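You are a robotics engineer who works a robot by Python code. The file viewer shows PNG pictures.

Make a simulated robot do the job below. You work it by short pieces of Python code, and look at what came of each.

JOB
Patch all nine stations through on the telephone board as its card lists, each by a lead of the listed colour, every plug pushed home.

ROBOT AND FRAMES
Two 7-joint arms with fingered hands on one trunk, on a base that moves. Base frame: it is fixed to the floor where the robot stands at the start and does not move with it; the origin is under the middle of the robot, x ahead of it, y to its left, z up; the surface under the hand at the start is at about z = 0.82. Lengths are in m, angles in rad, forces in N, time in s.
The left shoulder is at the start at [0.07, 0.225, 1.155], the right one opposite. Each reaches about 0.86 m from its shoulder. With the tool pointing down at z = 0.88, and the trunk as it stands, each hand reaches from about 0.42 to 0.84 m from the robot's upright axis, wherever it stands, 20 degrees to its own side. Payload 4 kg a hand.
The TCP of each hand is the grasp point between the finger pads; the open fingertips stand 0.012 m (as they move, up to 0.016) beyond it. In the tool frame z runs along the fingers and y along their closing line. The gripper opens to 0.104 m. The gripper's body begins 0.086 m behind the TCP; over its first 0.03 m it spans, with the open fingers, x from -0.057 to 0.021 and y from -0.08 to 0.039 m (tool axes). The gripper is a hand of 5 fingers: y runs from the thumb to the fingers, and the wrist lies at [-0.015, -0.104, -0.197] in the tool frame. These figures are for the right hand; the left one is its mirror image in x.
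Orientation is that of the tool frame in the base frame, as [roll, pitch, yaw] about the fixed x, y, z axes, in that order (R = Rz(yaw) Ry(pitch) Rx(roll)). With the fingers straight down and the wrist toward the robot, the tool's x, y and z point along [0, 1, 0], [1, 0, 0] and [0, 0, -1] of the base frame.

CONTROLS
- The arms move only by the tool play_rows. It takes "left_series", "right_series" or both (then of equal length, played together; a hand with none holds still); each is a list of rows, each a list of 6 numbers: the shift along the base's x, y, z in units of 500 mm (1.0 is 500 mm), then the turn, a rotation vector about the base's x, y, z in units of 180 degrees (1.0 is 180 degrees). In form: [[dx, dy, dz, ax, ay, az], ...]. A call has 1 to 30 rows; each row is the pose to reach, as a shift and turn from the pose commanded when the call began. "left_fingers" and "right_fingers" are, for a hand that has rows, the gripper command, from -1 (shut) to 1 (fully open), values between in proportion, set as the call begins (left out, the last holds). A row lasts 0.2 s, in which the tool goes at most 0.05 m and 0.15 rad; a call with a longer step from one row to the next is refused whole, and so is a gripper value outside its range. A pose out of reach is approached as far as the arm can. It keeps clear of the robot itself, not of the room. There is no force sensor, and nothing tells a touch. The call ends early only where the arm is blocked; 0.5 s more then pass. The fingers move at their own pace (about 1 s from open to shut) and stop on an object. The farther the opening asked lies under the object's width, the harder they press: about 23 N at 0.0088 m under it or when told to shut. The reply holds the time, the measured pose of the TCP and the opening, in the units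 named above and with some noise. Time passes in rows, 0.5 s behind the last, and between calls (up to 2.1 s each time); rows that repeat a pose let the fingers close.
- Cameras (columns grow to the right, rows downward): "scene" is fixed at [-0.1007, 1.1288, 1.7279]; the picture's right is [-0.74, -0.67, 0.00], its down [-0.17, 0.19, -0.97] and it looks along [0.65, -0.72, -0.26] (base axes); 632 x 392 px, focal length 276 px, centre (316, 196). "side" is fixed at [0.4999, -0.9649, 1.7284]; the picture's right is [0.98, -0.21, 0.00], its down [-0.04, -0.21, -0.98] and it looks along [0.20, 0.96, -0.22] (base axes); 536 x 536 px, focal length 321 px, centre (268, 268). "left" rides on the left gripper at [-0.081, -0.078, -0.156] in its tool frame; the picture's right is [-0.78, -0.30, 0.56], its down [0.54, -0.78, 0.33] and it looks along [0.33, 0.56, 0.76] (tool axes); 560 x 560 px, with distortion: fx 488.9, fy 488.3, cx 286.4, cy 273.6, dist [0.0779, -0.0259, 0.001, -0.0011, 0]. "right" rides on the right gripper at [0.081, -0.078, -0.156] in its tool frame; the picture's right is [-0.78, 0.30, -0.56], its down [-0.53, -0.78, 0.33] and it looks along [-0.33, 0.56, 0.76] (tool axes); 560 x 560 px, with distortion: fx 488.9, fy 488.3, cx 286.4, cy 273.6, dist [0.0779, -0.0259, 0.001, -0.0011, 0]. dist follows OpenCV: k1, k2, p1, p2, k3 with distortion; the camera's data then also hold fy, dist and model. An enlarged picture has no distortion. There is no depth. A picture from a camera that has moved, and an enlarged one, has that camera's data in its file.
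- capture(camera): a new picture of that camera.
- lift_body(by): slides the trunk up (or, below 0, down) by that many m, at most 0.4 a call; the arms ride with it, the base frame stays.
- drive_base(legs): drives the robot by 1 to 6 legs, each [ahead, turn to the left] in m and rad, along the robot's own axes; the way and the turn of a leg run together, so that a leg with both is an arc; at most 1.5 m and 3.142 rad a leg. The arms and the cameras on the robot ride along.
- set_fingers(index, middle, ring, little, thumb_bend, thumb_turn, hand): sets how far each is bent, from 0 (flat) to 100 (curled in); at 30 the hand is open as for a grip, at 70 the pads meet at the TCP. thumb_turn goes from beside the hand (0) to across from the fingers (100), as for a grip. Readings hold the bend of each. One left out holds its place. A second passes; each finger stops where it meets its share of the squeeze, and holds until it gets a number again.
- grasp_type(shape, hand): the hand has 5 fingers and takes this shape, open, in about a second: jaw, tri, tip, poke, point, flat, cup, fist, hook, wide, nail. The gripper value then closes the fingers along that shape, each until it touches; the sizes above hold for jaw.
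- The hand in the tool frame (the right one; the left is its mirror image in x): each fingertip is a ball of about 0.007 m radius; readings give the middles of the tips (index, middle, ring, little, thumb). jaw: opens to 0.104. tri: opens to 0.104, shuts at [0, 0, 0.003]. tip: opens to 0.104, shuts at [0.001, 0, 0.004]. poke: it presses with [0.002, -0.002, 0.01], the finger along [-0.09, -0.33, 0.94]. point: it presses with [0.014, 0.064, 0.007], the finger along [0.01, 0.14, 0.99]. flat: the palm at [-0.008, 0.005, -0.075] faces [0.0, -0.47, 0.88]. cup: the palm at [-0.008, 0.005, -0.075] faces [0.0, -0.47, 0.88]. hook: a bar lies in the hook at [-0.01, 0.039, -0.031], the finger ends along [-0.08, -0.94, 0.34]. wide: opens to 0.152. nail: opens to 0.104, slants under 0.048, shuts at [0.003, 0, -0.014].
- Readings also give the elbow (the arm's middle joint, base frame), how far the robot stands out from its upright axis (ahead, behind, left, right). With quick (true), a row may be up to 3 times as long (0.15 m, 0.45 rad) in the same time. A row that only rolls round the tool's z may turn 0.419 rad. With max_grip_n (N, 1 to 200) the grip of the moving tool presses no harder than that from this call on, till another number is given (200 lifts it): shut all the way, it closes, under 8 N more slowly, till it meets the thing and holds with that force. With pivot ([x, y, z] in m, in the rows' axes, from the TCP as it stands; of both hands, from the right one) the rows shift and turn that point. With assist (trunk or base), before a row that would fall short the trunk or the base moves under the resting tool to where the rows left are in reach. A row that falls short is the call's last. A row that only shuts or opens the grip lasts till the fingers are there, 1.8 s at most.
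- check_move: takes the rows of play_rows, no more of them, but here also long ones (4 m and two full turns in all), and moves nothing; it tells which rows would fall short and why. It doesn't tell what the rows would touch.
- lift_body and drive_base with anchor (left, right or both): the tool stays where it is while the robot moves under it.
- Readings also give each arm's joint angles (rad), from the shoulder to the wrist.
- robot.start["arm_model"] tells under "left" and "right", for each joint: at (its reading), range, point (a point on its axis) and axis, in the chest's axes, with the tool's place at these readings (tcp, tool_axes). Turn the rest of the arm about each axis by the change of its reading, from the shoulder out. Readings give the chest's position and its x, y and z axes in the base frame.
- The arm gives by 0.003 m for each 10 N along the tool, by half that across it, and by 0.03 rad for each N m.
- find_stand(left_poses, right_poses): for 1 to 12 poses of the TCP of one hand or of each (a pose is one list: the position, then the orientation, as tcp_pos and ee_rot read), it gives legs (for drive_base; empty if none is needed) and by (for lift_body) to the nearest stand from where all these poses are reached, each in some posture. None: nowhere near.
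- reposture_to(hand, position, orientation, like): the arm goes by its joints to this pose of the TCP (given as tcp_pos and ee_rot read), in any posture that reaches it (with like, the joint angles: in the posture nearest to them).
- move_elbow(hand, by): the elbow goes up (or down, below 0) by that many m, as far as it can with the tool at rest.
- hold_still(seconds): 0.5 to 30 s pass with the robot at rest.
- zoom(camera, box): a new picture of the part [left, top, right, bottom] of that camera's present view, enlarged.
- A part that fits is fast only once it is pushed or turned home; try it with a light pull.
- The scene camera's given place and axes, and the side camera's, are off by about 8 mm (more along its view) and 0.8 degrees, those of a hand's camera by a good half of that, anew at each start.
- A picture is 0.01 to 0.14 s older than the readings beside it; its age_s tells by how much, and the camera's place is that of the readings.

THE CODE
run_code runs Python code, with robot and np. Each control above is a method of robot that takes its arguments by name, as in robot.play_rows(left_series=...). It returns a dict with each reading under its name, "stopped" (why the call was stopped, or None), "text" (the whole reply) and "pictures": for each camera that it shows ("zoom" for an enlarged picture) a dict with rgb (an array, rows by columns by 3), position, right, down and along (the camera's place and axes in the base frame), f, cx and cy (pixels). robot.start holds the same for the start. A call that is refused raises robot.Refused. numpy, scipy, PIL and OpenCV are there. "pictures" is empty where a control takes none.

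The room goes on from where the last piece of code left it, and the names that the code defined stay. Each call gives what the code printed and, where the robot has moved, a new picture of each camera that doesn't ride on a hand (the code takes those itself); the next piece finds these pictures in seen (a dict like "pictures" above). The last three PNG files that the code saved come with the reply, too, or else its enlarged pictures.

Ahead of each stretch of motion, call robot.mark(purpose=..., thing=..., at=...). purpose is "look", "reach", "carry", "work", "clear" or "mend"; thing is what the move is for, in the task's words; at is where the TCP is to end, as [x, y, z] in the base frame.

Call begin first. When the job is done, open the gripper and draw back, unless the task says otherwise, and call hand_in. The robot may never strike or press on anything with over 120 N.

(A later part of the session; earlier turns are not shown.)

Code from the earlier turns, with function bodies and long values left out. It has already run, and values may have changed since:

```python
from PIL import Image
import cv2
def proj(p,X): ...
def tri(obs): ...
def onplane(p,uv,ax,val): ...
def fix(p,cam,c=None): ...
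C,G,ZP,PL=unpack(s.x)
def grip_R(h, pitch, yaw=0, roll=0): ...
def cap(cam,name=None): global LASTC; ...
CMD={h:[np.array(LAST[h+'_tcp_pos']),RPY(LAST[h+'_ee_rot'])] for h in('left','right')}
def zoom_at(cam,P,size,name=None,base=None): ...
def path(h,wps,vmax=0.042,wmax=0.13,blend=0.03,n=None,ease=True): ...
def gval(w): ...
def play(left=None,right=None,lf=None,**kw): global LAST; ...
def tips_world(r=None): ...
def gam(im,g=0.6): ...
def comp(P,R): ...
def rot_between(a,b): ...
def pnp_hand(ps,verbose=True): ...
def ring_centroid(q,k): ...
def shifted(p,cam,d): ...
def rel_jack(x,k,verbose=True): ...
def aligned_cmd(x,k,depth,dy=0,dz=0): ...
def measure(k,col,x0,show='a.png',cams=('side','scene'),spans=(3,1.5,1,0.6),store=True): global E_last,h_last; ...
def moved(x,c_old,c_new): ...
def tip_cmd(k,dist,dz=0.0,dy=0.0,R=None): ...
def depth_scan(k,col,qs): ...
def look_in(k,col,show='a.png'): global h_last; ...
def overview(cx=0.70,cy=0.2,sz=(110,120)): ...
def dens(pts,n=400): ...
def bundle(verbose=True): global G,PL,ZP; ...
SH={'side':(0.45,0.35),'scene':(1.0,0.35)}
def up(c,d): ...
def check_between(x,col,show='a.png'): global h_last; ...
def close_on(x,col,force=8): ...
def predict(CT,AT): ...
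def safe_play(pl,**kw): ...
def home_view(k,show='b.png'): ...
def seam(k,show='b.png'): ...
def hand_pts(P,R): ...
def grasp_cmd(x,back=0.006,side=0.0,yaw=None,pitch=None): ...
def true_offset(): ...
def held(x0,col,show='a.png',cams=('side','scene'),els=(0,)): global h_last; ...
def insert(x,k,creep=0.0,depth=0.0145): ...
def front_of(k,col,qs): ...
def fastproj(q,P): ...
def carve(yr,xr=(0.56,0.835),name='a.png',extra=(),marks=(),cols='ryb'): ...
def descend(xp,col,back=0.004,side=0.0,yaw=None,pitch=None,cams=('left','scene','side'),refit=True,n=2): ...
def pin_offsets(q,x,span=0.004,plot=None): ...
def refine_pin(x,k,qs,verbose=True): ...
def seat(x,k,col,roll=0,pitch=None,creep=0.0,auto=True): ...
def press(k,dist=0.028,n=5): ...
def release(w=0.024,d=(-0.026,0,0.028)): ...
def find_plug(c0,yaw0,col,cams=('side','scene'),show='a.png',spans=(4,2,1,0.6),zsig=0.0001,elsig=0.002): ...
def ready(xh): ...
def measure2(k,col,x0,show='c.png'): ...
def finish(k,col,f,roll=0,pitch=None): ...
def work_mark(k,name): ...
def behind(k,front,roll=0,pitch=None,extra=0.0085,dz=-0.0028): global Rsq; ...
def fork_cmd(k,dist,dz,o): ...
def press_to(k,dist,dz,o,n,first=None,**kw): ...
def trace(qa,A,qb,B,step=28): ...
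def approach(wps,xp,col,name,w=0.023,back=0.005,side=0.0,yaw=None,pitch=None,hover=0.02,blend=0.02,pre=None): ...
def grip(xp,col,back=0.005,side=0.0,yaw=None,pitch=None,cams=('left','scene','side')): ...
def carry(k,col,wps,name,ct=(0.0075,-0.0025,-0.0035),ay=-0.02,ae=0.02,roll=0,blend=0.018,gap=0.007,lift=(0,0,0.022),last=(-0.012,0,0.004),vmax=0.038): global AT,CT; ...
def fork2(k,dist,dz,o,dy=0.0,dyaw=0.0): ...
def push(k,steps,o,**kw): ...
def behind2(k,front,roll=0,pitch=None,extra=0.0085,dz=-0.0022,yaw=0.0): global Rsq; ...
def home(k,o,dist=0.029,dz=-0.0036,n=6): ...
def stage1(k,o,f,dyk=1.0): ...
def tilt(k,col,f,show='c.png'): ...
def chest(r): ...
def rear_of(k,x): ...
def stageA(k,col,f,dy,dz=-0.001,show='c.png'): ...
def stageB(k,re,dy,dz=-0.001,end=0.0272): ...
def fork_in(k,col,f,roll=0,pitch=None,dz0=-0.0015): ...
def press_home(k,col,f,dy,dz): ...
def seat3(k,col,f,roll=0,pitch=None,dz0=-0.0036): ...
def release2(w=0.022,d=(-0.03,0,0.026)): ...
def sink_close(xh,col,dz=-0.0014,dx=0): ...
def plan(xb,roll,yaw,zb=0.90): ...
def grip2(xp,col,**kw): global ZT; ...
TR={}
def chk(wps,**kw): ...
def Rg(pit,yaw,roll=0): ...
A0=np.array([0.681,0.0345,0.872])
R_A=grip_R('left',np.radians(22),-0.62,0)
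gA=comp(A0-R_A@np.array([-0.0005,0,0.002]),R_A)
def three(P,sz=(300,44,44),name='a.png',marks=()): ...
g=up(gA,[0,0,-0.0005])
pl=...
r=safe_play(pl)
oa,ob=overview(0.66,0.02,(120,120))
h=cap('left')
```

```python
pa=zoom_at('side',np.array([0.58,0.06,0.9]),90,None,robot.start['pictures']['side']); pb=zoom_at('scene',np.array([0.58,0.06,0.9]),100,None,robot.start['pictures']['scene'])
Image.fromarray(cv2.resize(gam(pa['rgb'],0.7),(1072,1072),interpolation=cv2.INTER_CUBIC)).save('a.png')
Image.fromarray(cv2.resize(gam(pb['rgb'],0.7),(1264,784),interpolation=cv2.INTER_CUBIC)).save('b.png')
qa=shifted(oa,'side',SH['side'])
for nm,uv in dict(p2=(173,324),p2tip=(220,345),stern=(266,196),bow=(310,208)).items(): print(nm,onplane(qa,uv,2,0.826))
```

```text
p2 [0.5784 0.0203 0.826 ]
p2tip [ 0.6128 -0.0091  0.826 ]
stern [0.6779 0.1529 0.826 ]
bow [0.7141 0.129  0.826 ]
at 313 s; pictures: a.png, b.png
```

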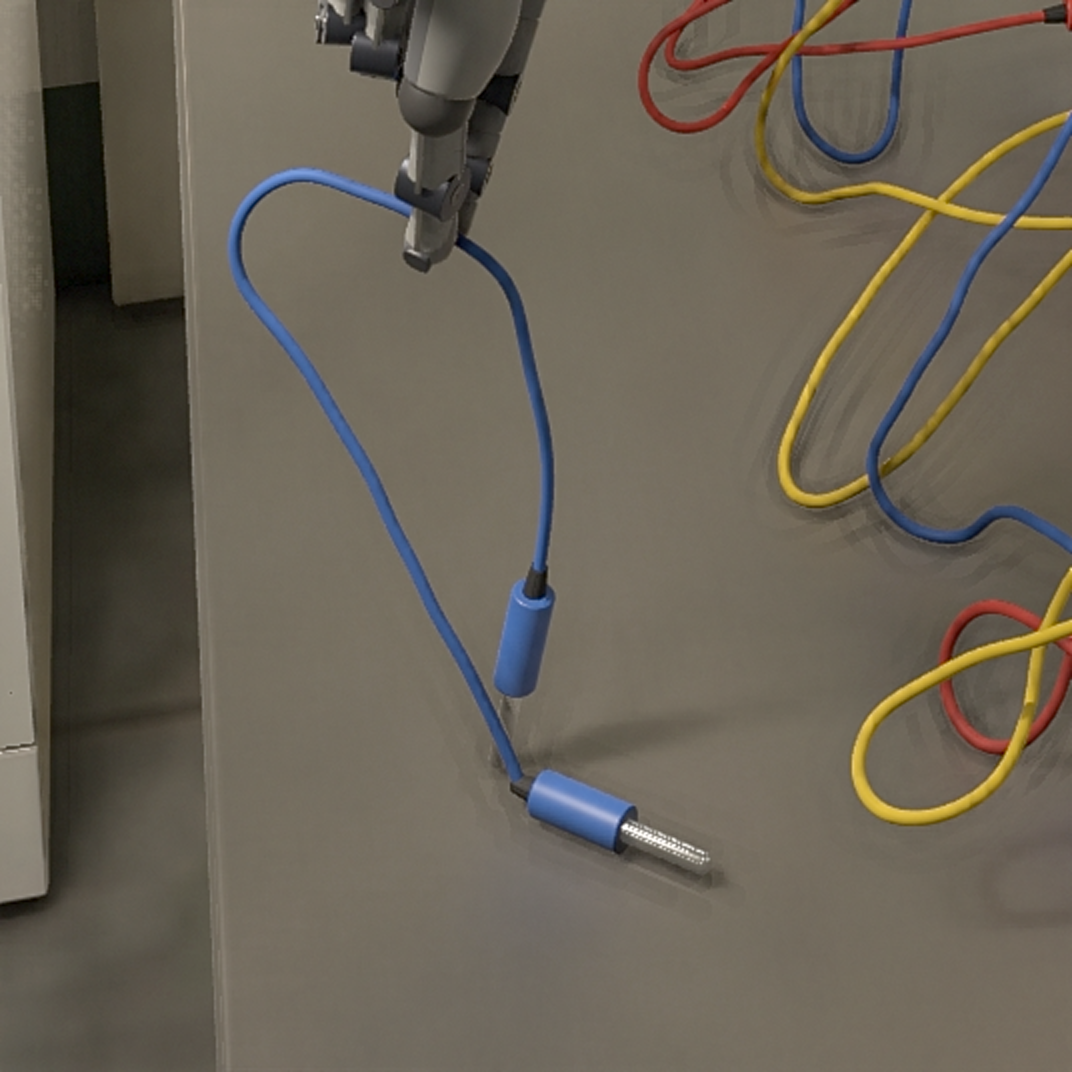

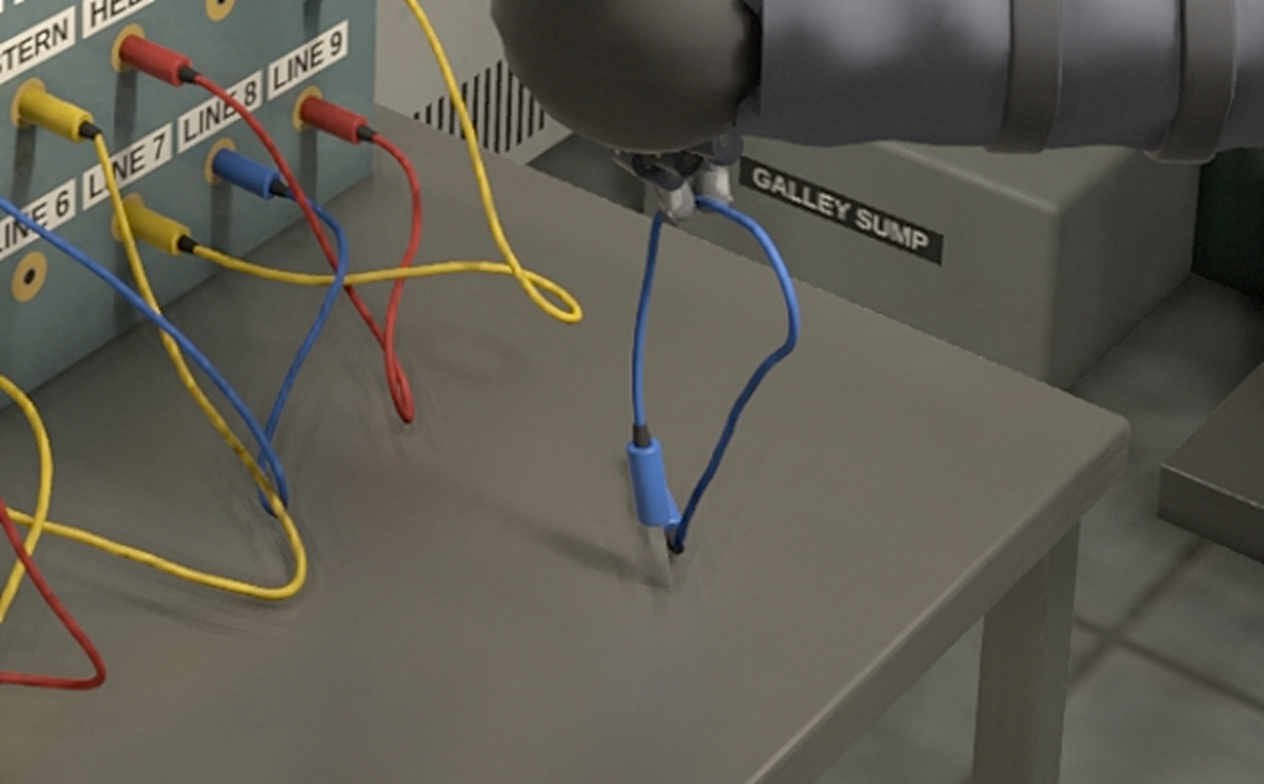

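```python
qa=shifted(pa,'side',SH['side']); qb=shifted(pb,'scene',SH['scene'])
for a_,b_ in (((497,765),(665,582)),((538,575),(641,430)),((235,245),(793,310))): print(tri([(qa,np.array(a_)/2),(qb,np.array(b_)/2)]))
robot.mark(purpose='mend',thing='fallen blue lead: lay it on the free table',at=[0.535,0.175,0.862])
wl=[(np.array([0.59,0.075,1.021]),Rg(-2,-0.55,-0.15)),(np.array([0.635,0.08,1.023]),Rg(4,-0.65,-0.15)),(np.array([0.618,0.097,1.002]),Rg(6,-0.7,-0.15)),(np.array([0.59,0.123,0.962]),Rg(10,-0.75,-0.13))]
wl2=[(np.array([0.56,0.15,0.915]),Rg(15,-0.75,-0.1)),(np.array([0.535,0.175,0.862]),Rg(20,-0.75,-0.05))]
chk(wl+wl2)
pl=path('left',wl,blend=0.012,vmax=0.02)
r=safe_play(pl); print(len(pl),r['left_fingertips'][0],r['left_fingertips'][4])
oa,ob=overview(0.62,0.08,(110,110))
```

```text
(array([0.5641, 0.0587, 0.8224]), [np.float64(0.00030548867904846847), np.float64(0.00030548867904834834)])
(array([0.5786, 0.0597, 0.8876]), [np.float64(0.00012217532119341535), np.float64(0.0001221753211935437)])
(array([0.4924, 0.0928, 0.9943]), [np.float64(0.0007470123370516876), np.float64(0.0007470123370517816)])
every row is in reach

t 315.1 stopped None tcp [0.5914 0.1238 0.9626] err mm [1.4 0.8 0.6] mrad [1. 2. 3.] w 0.0 q [1.55, 1.08, -1.76, 2.2, 0.9, -1.49, 2.09] chest z 1.2272
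10 [-0.0007, 0.0049, 0.0038] [-0.0003, -0.0092, 0.0038]
at 316 s; pictures: scene, side, a.png, b.png
```

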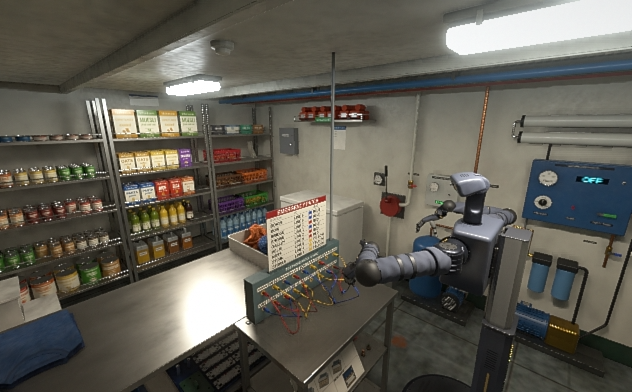

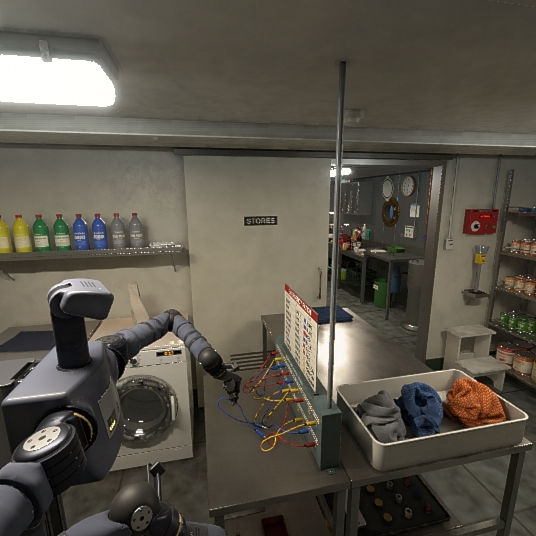

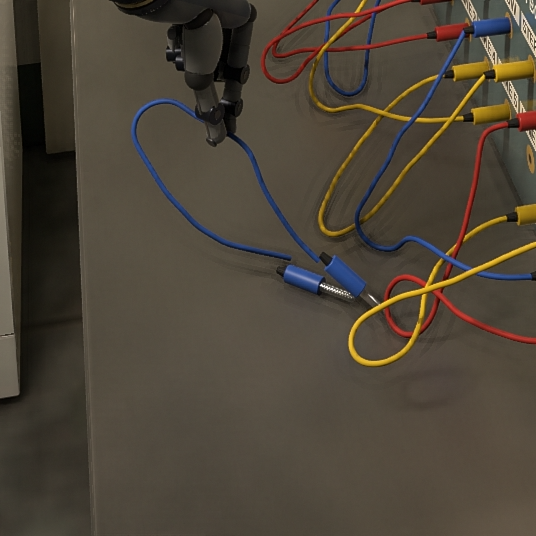

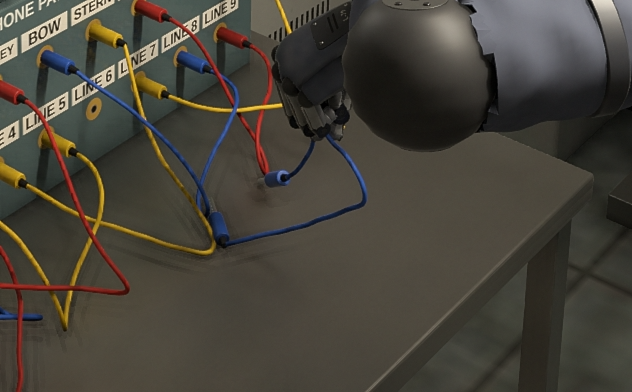

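```python
def two(P,sz=(80,90)):
    global pa,pb,qa,qb
    pa=zoom_at('side',np.array(P),sz[0],None,robot.start['pictures']['side']); pb=zoom_at('scene',np.array(P),sz[1],None,robot.start['pictures']['scene'])
    Image.fromarray(cv2.resize(gam(pa['rgb'],0.7),(1072,1072),interpolation=cv2.INTER_CUBIC)).save('a.png')
    Image.fromarray(cv2.resize(gam(pb['rgb'],0.7),(1264,784),interpolation=cv2.INTER_CUBIC)).save('b.png')
    qa=shifted(pa,'side',SH['side']); qb=shifted(pb,'scene',SH['scene'])
two([0.63,0.08,0.87])
h=cap('left'); Image.fromarray(gam(h['rgb'],0.7)).resize((800,800)).save('c.png')
```

```text
at 316 s; pictures: a.png, b.png, c.png
```

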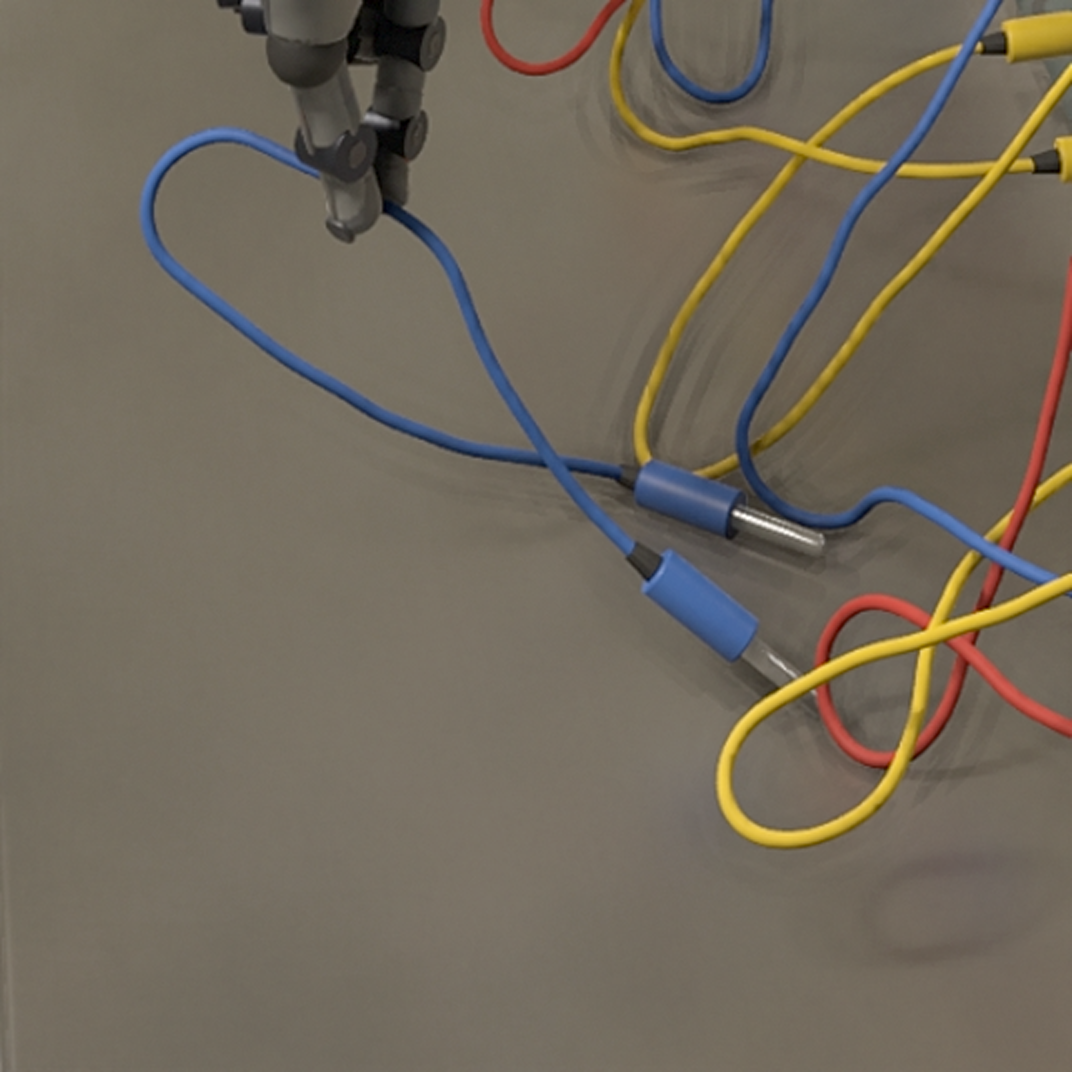

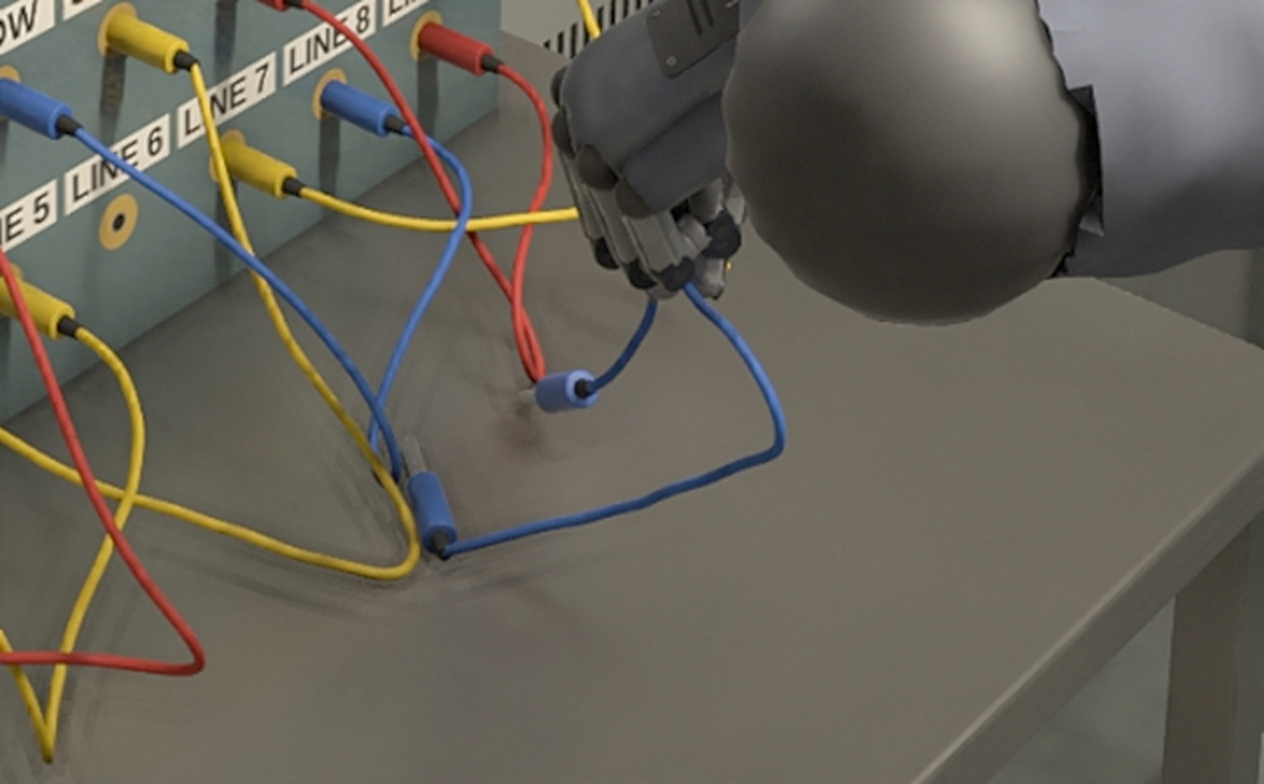

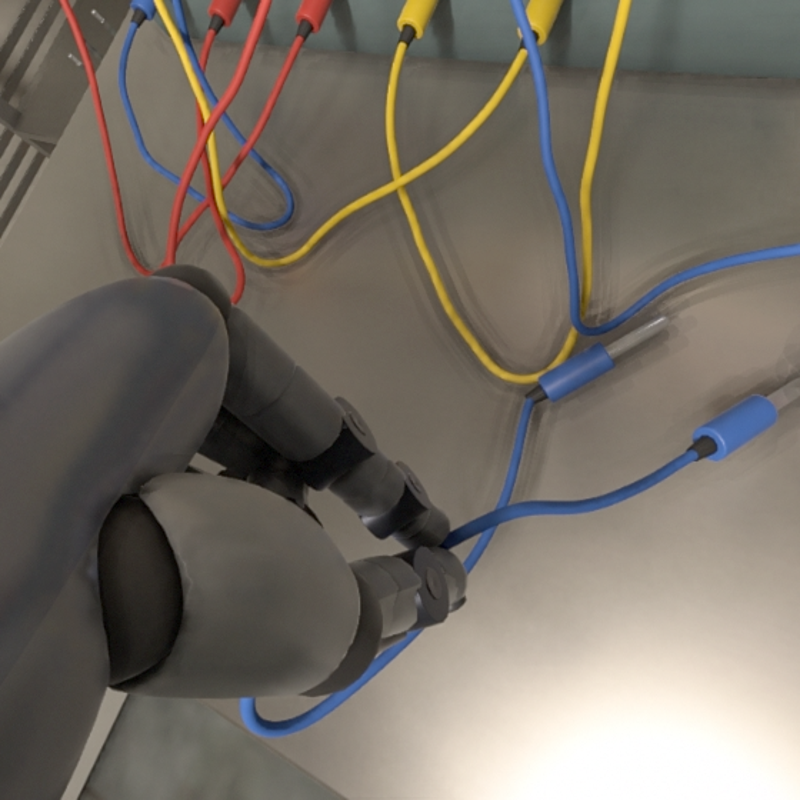

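```python
for a_,b_ in (((700,607),(560,392)),((638,555),(588,387)),((688,497),(432,507)),((822,545),(410,440)),((150,215),(780,440))): print(tri([(qa,np.array(a_)/2),(qb,np.array(b_)/2)])[0])
robot.mark(purpose='mend',thing='fallen blue lead: lay it on the free table',at=[0.495,0.095,0.855])
wl2=[(np.array([0.535,0.108,0.915]),Rg(10,-0.6,-0.1)),(np.array([0.495,0.095,0.855]),Rg(12,-0.5,-0.05))]
pl=path('left',wl2,blend=0.02,vmax=0.022)
r=safe_play(pl); print(len(pl),r['left_fingertips'][0],r['left_fingertips'][4])
```

```text
[0.6756 0.0716 0.8487]
[0.6584 0.0785 0.8627]
[0.6838 0.1398 0.8301]
[0.7184 0.1116 0.829 ]
[0.5264 0.1527 0.9399]
t 317.8 stopped None tcp [0.495  0.0977 0.8548] err mm [ 0.   2.7 -0.2] mrad [-2. -3. -4.] w 0.0 q [1.2, 0.91, -1.92, 2.34, 0.49, -1.74, 2.72] chest z 1.2308
8 [-0.0007, 0.0049, 0.0038] [-0.0003, -0.0092, 0.0038]
at 318 s; pictures: scene, side
```

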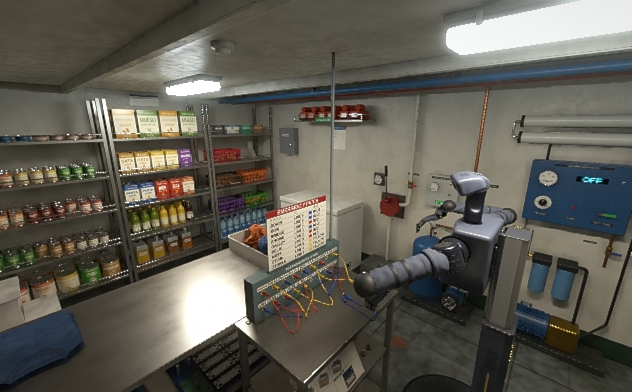

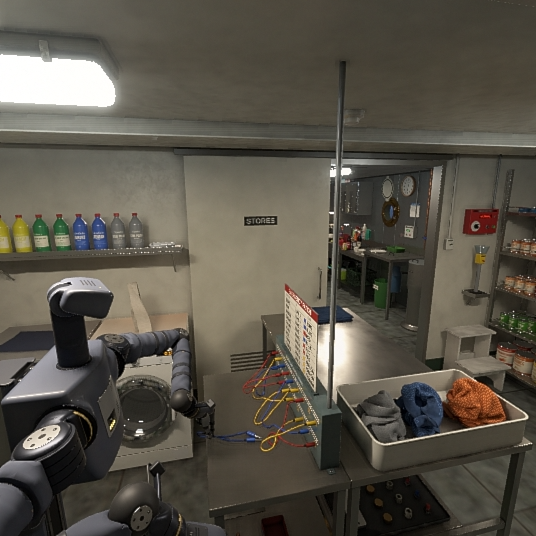

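```python
two([0.58,0.08,0.85])
h=cap('left'); Image.fromarray(gam(h['rgb'],0.7)).resize((800,800)).save('c.png')
```

```text
at 318 s; pictures: a.png, b.png, c.png
```

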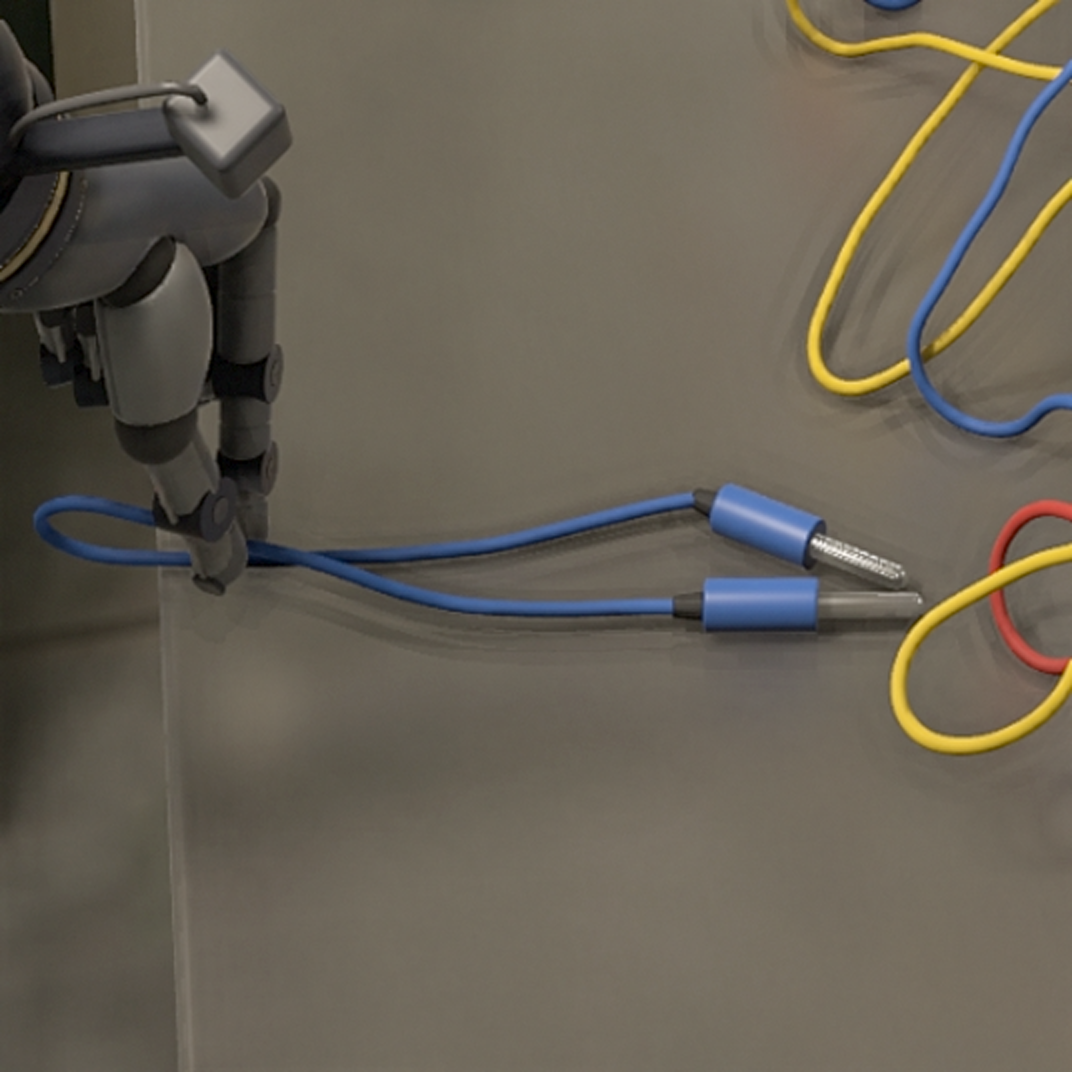

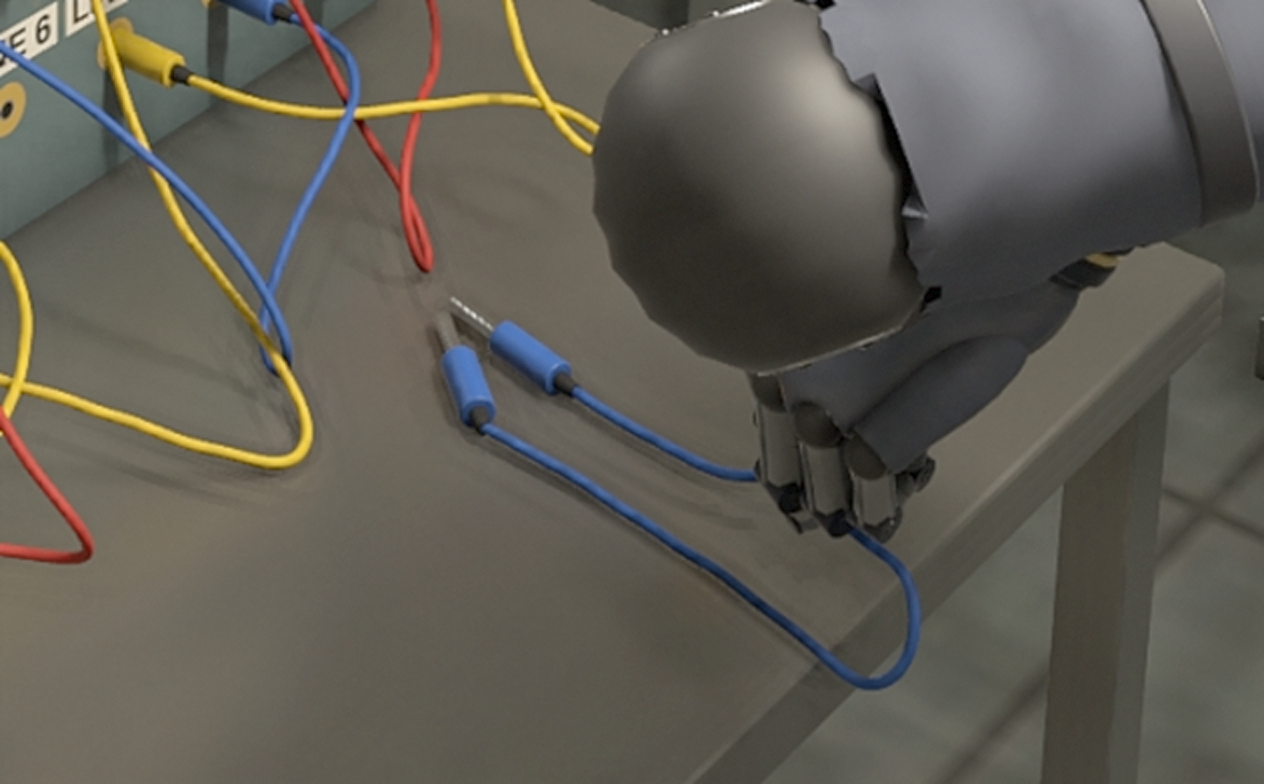

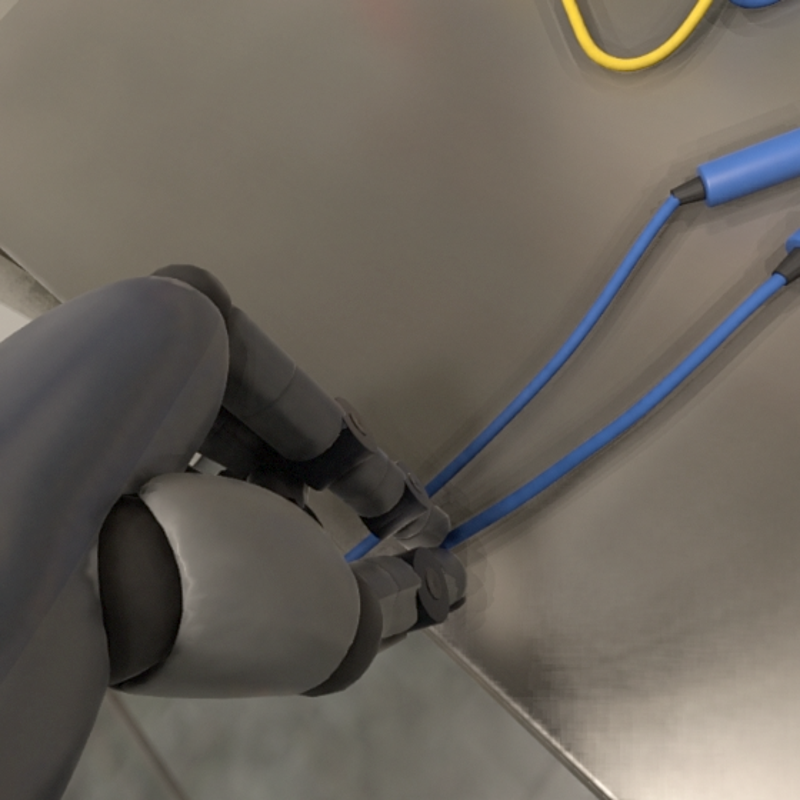

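```python
for nm,uv in dict(p1=(761,604),p1boot=(674,606),p1tip=(922,604),p2=(766,527),p2boot=(694,497),p2tip=(905,578)).items(): print(nm,onplane(qa,np.array(uv)/2,2,ZP))
robot.mark(purpose='mend',thing='fallen blue lead: lay it on the free table',at=[0.533,0.16,0.85])
wl3=[(np.array([0.507,0.131,0.853]),Rg(16,-0.8,-0.03)),(np.array([0.533,0.16,0.85]),Rg(20,-1.08,0))]
pl=path('left',wl3,blend=0.015,vmax=0.03)
r=safe_play(pl); print(len(pl),r['left_fingertips'][0],r['left_fingertips'][4])
```

```text
p1 [0.6408 0.0657 0.8291]
p1boot [0.6166 0.0701 0.8291]
p1tip [0.6854 0.056  0.8291]
p2 [0.6469 0.0953 0.8291]
p2boot [0.6281 0.1119 0.8291]
p2tip [0.6826 0.0669 0.8291]
t 320.3 stopped None tcp [0.5316 0.1608 0.8507] err mm [-1.4  0.8  0.7] mrad [-4.  2. -3.] w 0.0 q [1.3, 1.36, -2.07, 2.26, 0.12, -0.9, 2.18] chest z 1.2269
6 [-0.0007, 0.0049, 0.0038] [-0.0003, -0.0092, 0.0038]
at 320 s; pictures: scene, side
```

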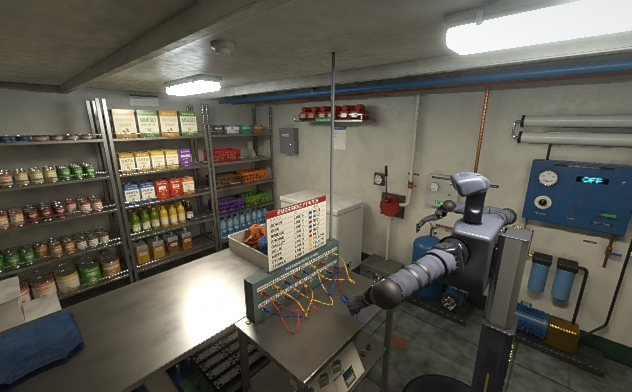

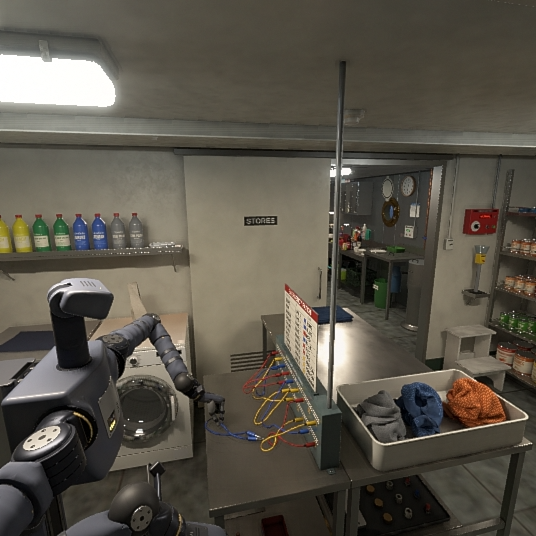

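```python
two([0.59,0.1,0.84])
h=cap('left'); Image.fromarray(gam(h['rgb'],0.7)).resize((800,800)).save('c.png')
```

```text
at 320 s; pictures: a.png, b.png, c.png
```

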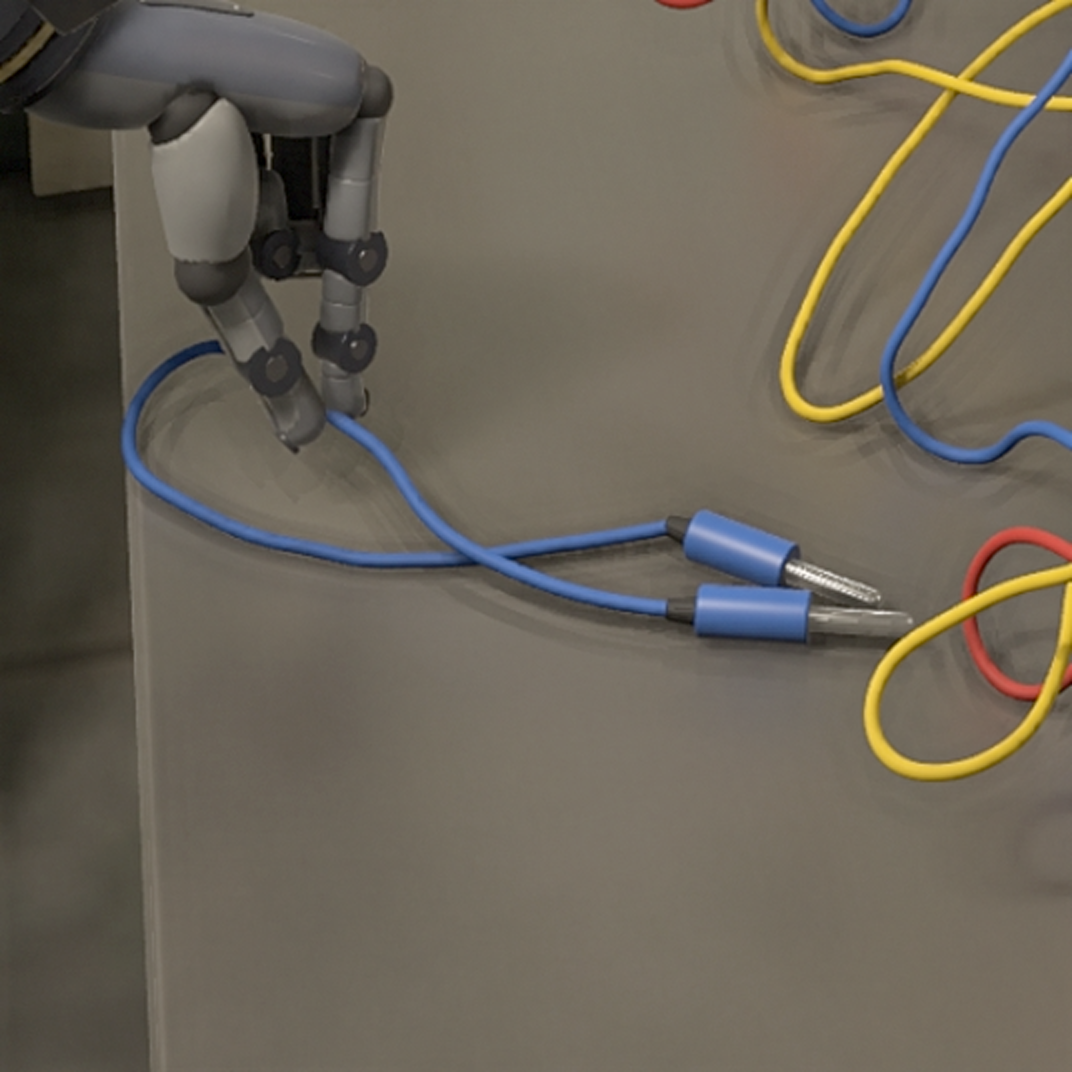

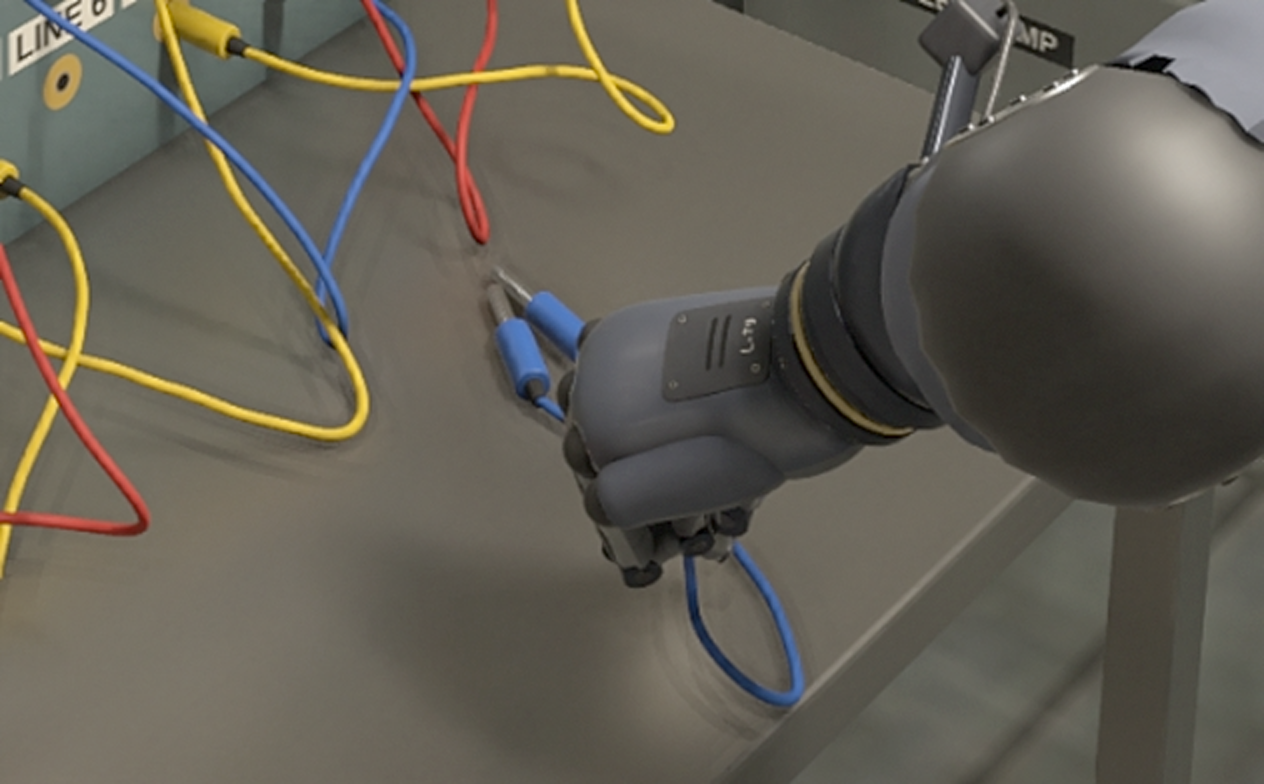

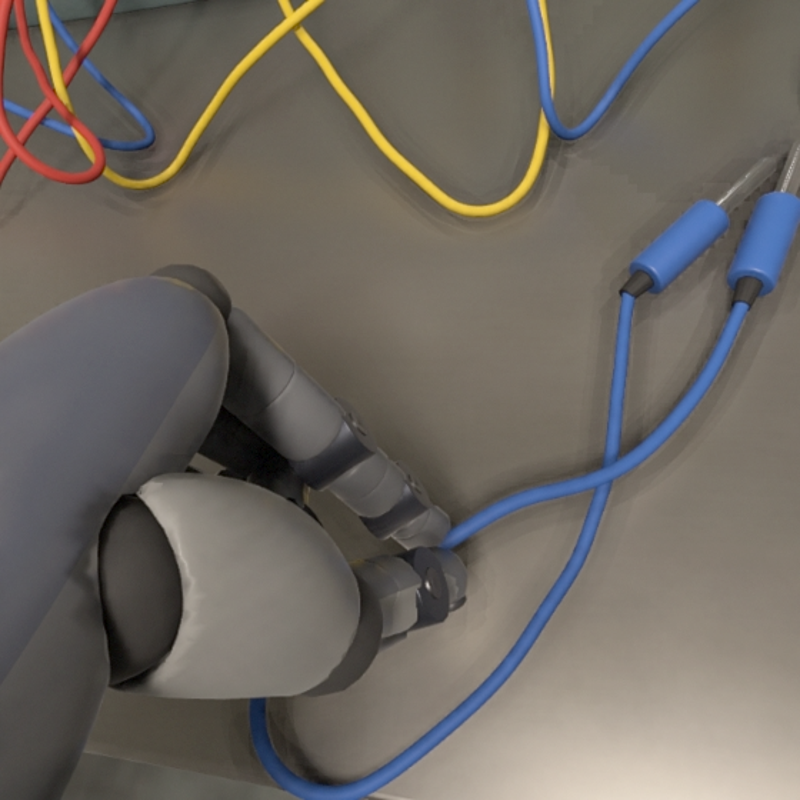

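```python
robot.mark(purpose='mend',thing='fallen blue lead: roll its plugs apart',at=[0.53,0.115,0.845])
pl=path('left',[(np.array([0.53,0.115,0.845]),Rg(22,-1.15,0))],vmax=0.022)
r=safe_play(pl); print(len(pl))
```

```text
t 321.4 stopped None tcp [0.5295 0.117  0.8467] err mm [-0.5  2.   1.7] mrad [ 4. -2.  2.] w 0.0 q [1.3, 1.26, -2.11, 2.28, 0.05, -0.94, 2.25] chest z 1.2264
4
at 321 s; pictures: scene, side
```

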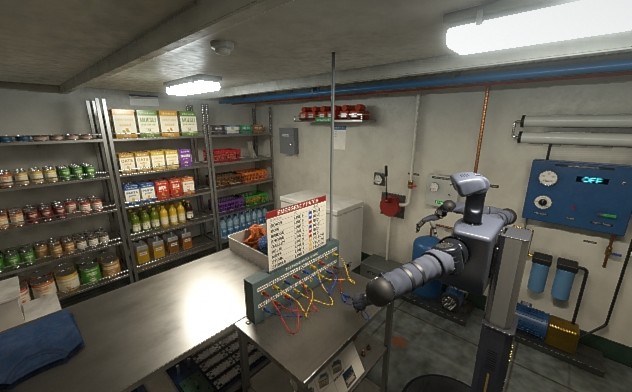

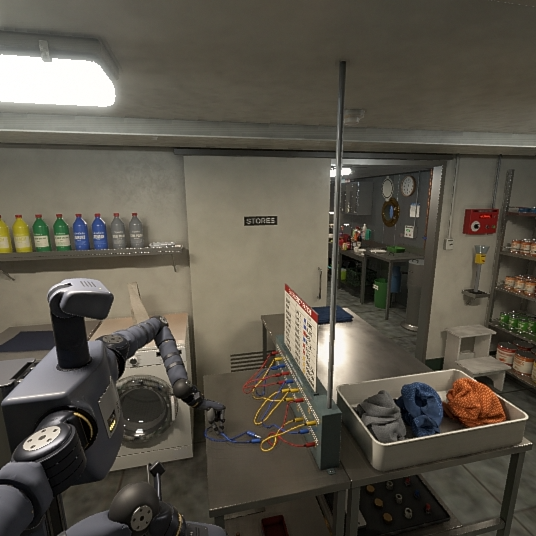

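```python
two([0.59,0.08,0.84])
h=cap('left'); Image.fromarray(gam(h['rgb'],0.7)).resize((800,800)).save('c.png')
```

```text
at 321 s; pictures: a.png, b.png, c.png
```

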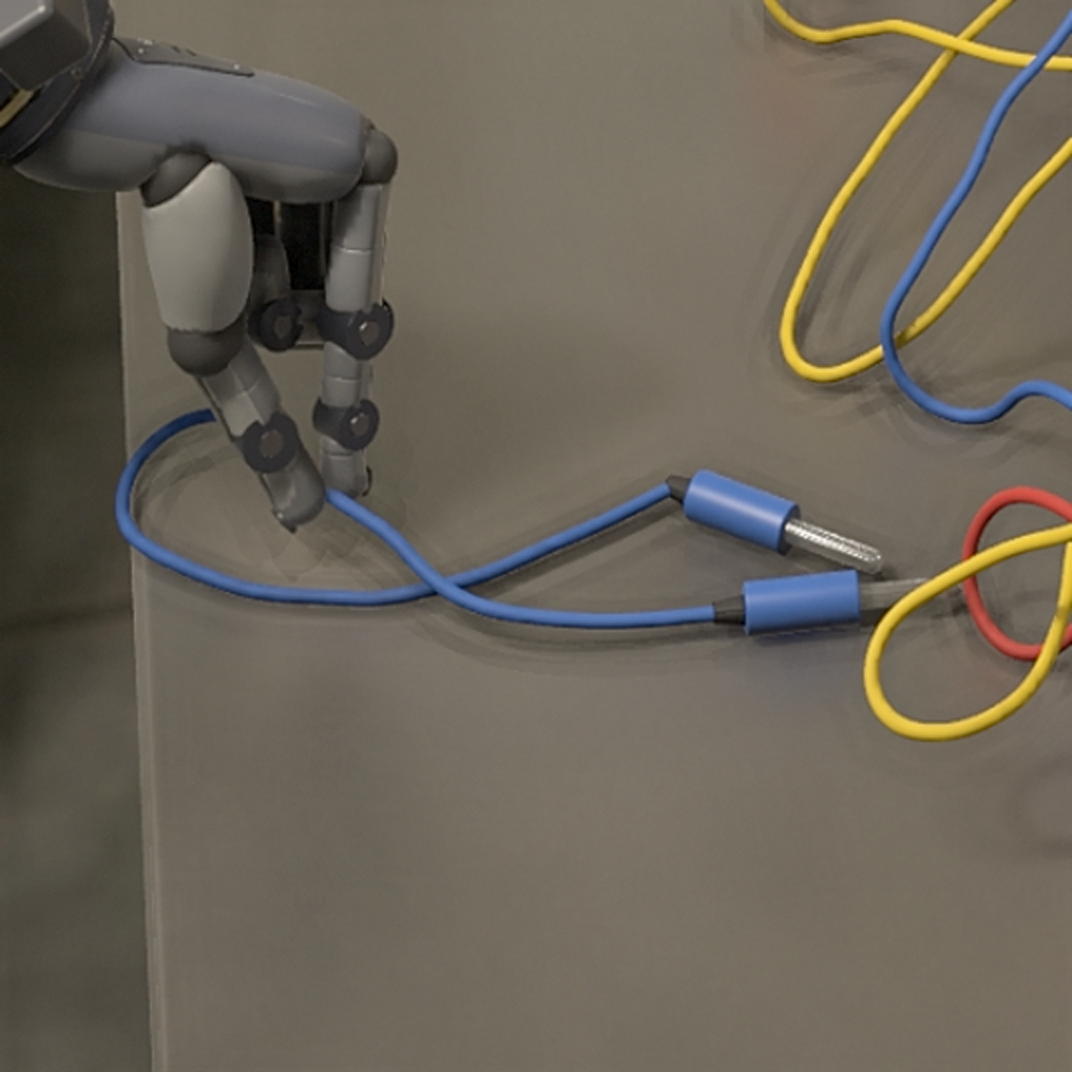

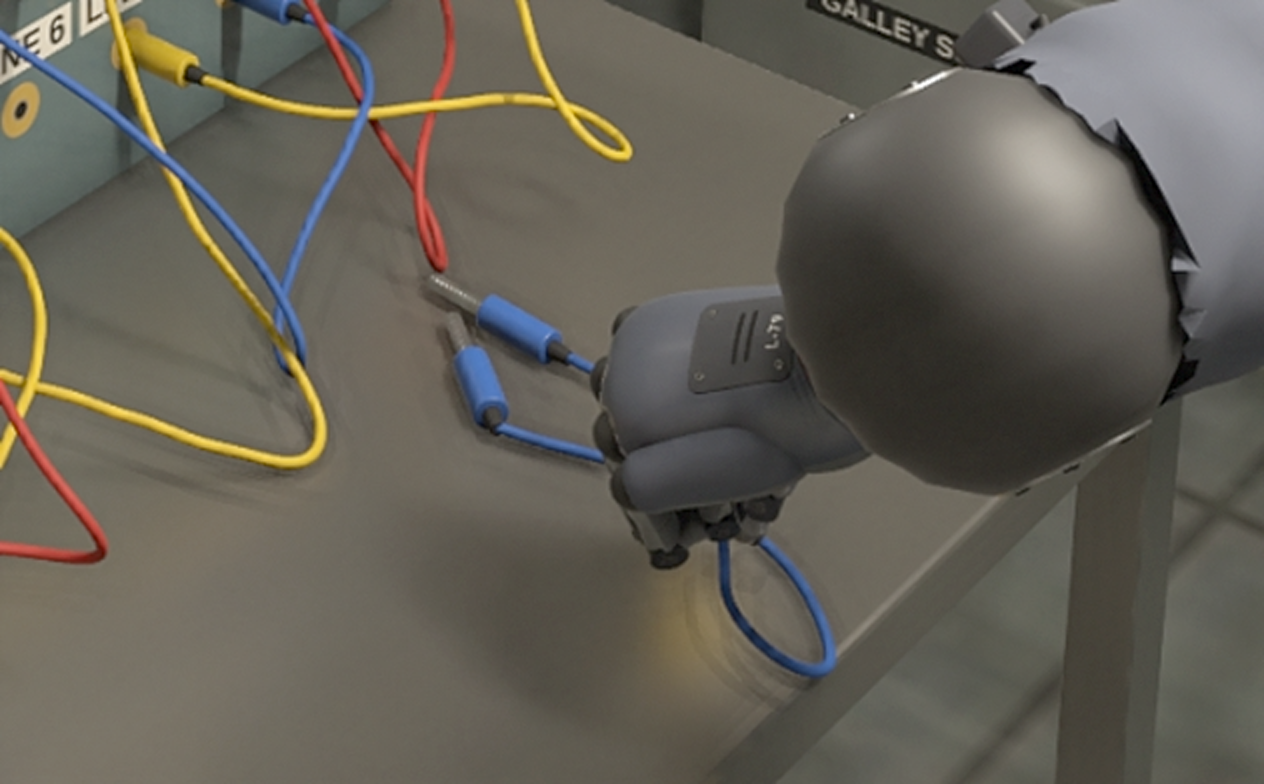

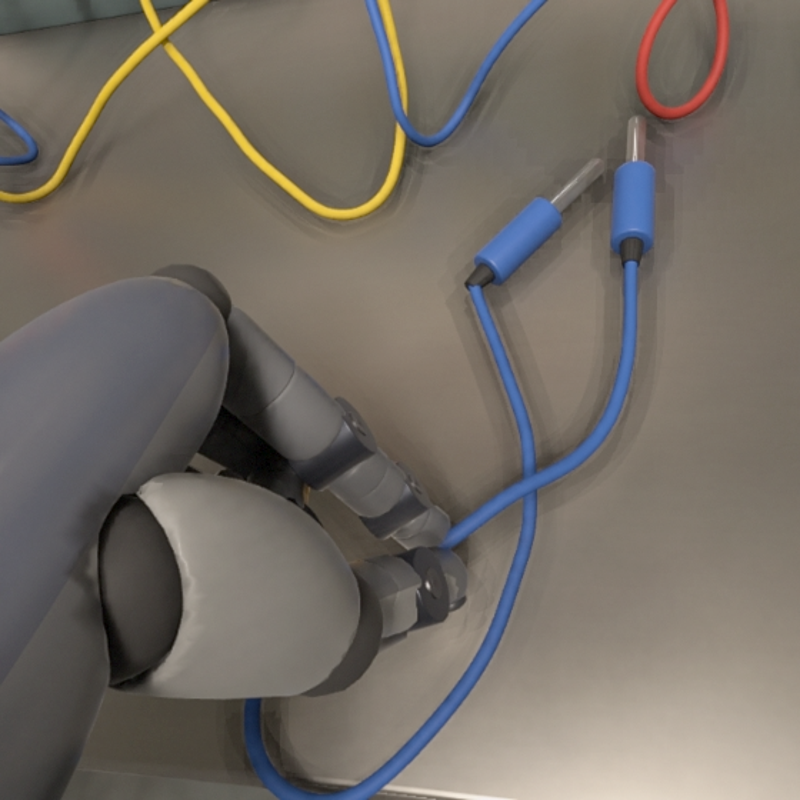

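```python
c2=onplane(qa,np.array((740,510))/2,2,ZP); print(c2)
xp=find_plug(c2,-0.63,'b',cams=('left','side'),show='b.png'); print(xp)
c=tuple(CMD['left']); g=grasp_cmd(xp,back=0.005,yaw=xp[3]+0.03)
robot.mark(purpose='reach',thing='blue plug for LINE 6',at=g[0].tolist())
pl=[up(c,[0,0,-0.002]),up(c,[0,0,0.0])]+path('left',[up(c,[0.008,0,0.025]),(g[0]+[-0.03,0.005,0.036],g[1]),up(g,[0,0,0.02])],blend=0.015,vmax=0.04)
r=safe_play(pl,lf=gval(0.023)); print(len(pl))
```

```text
[0.6473 0.0967 0.8291]
plug [0.6422 0.0944 0.8339] yaw -0.658 el -0.036 sd mm [0.09 0.03 0.09] [0.002 0.002] n [87, 62] inl 138 
[ 0.6422  0.0944  0.8339 -0.6576 -0.0357]
t 323.7 stopped None tcp [0.6378 0.0992 0.8511] err mm [-0.2  0.3  0.6] mrad [ 3. -0. -0.] w 0.0245 q [1.19, 0.95, -1.92, 2.03, 0.12, -1.26, 2.76] chest z 1.232
9
at 324 s; pictures: scene, side, b.png
```

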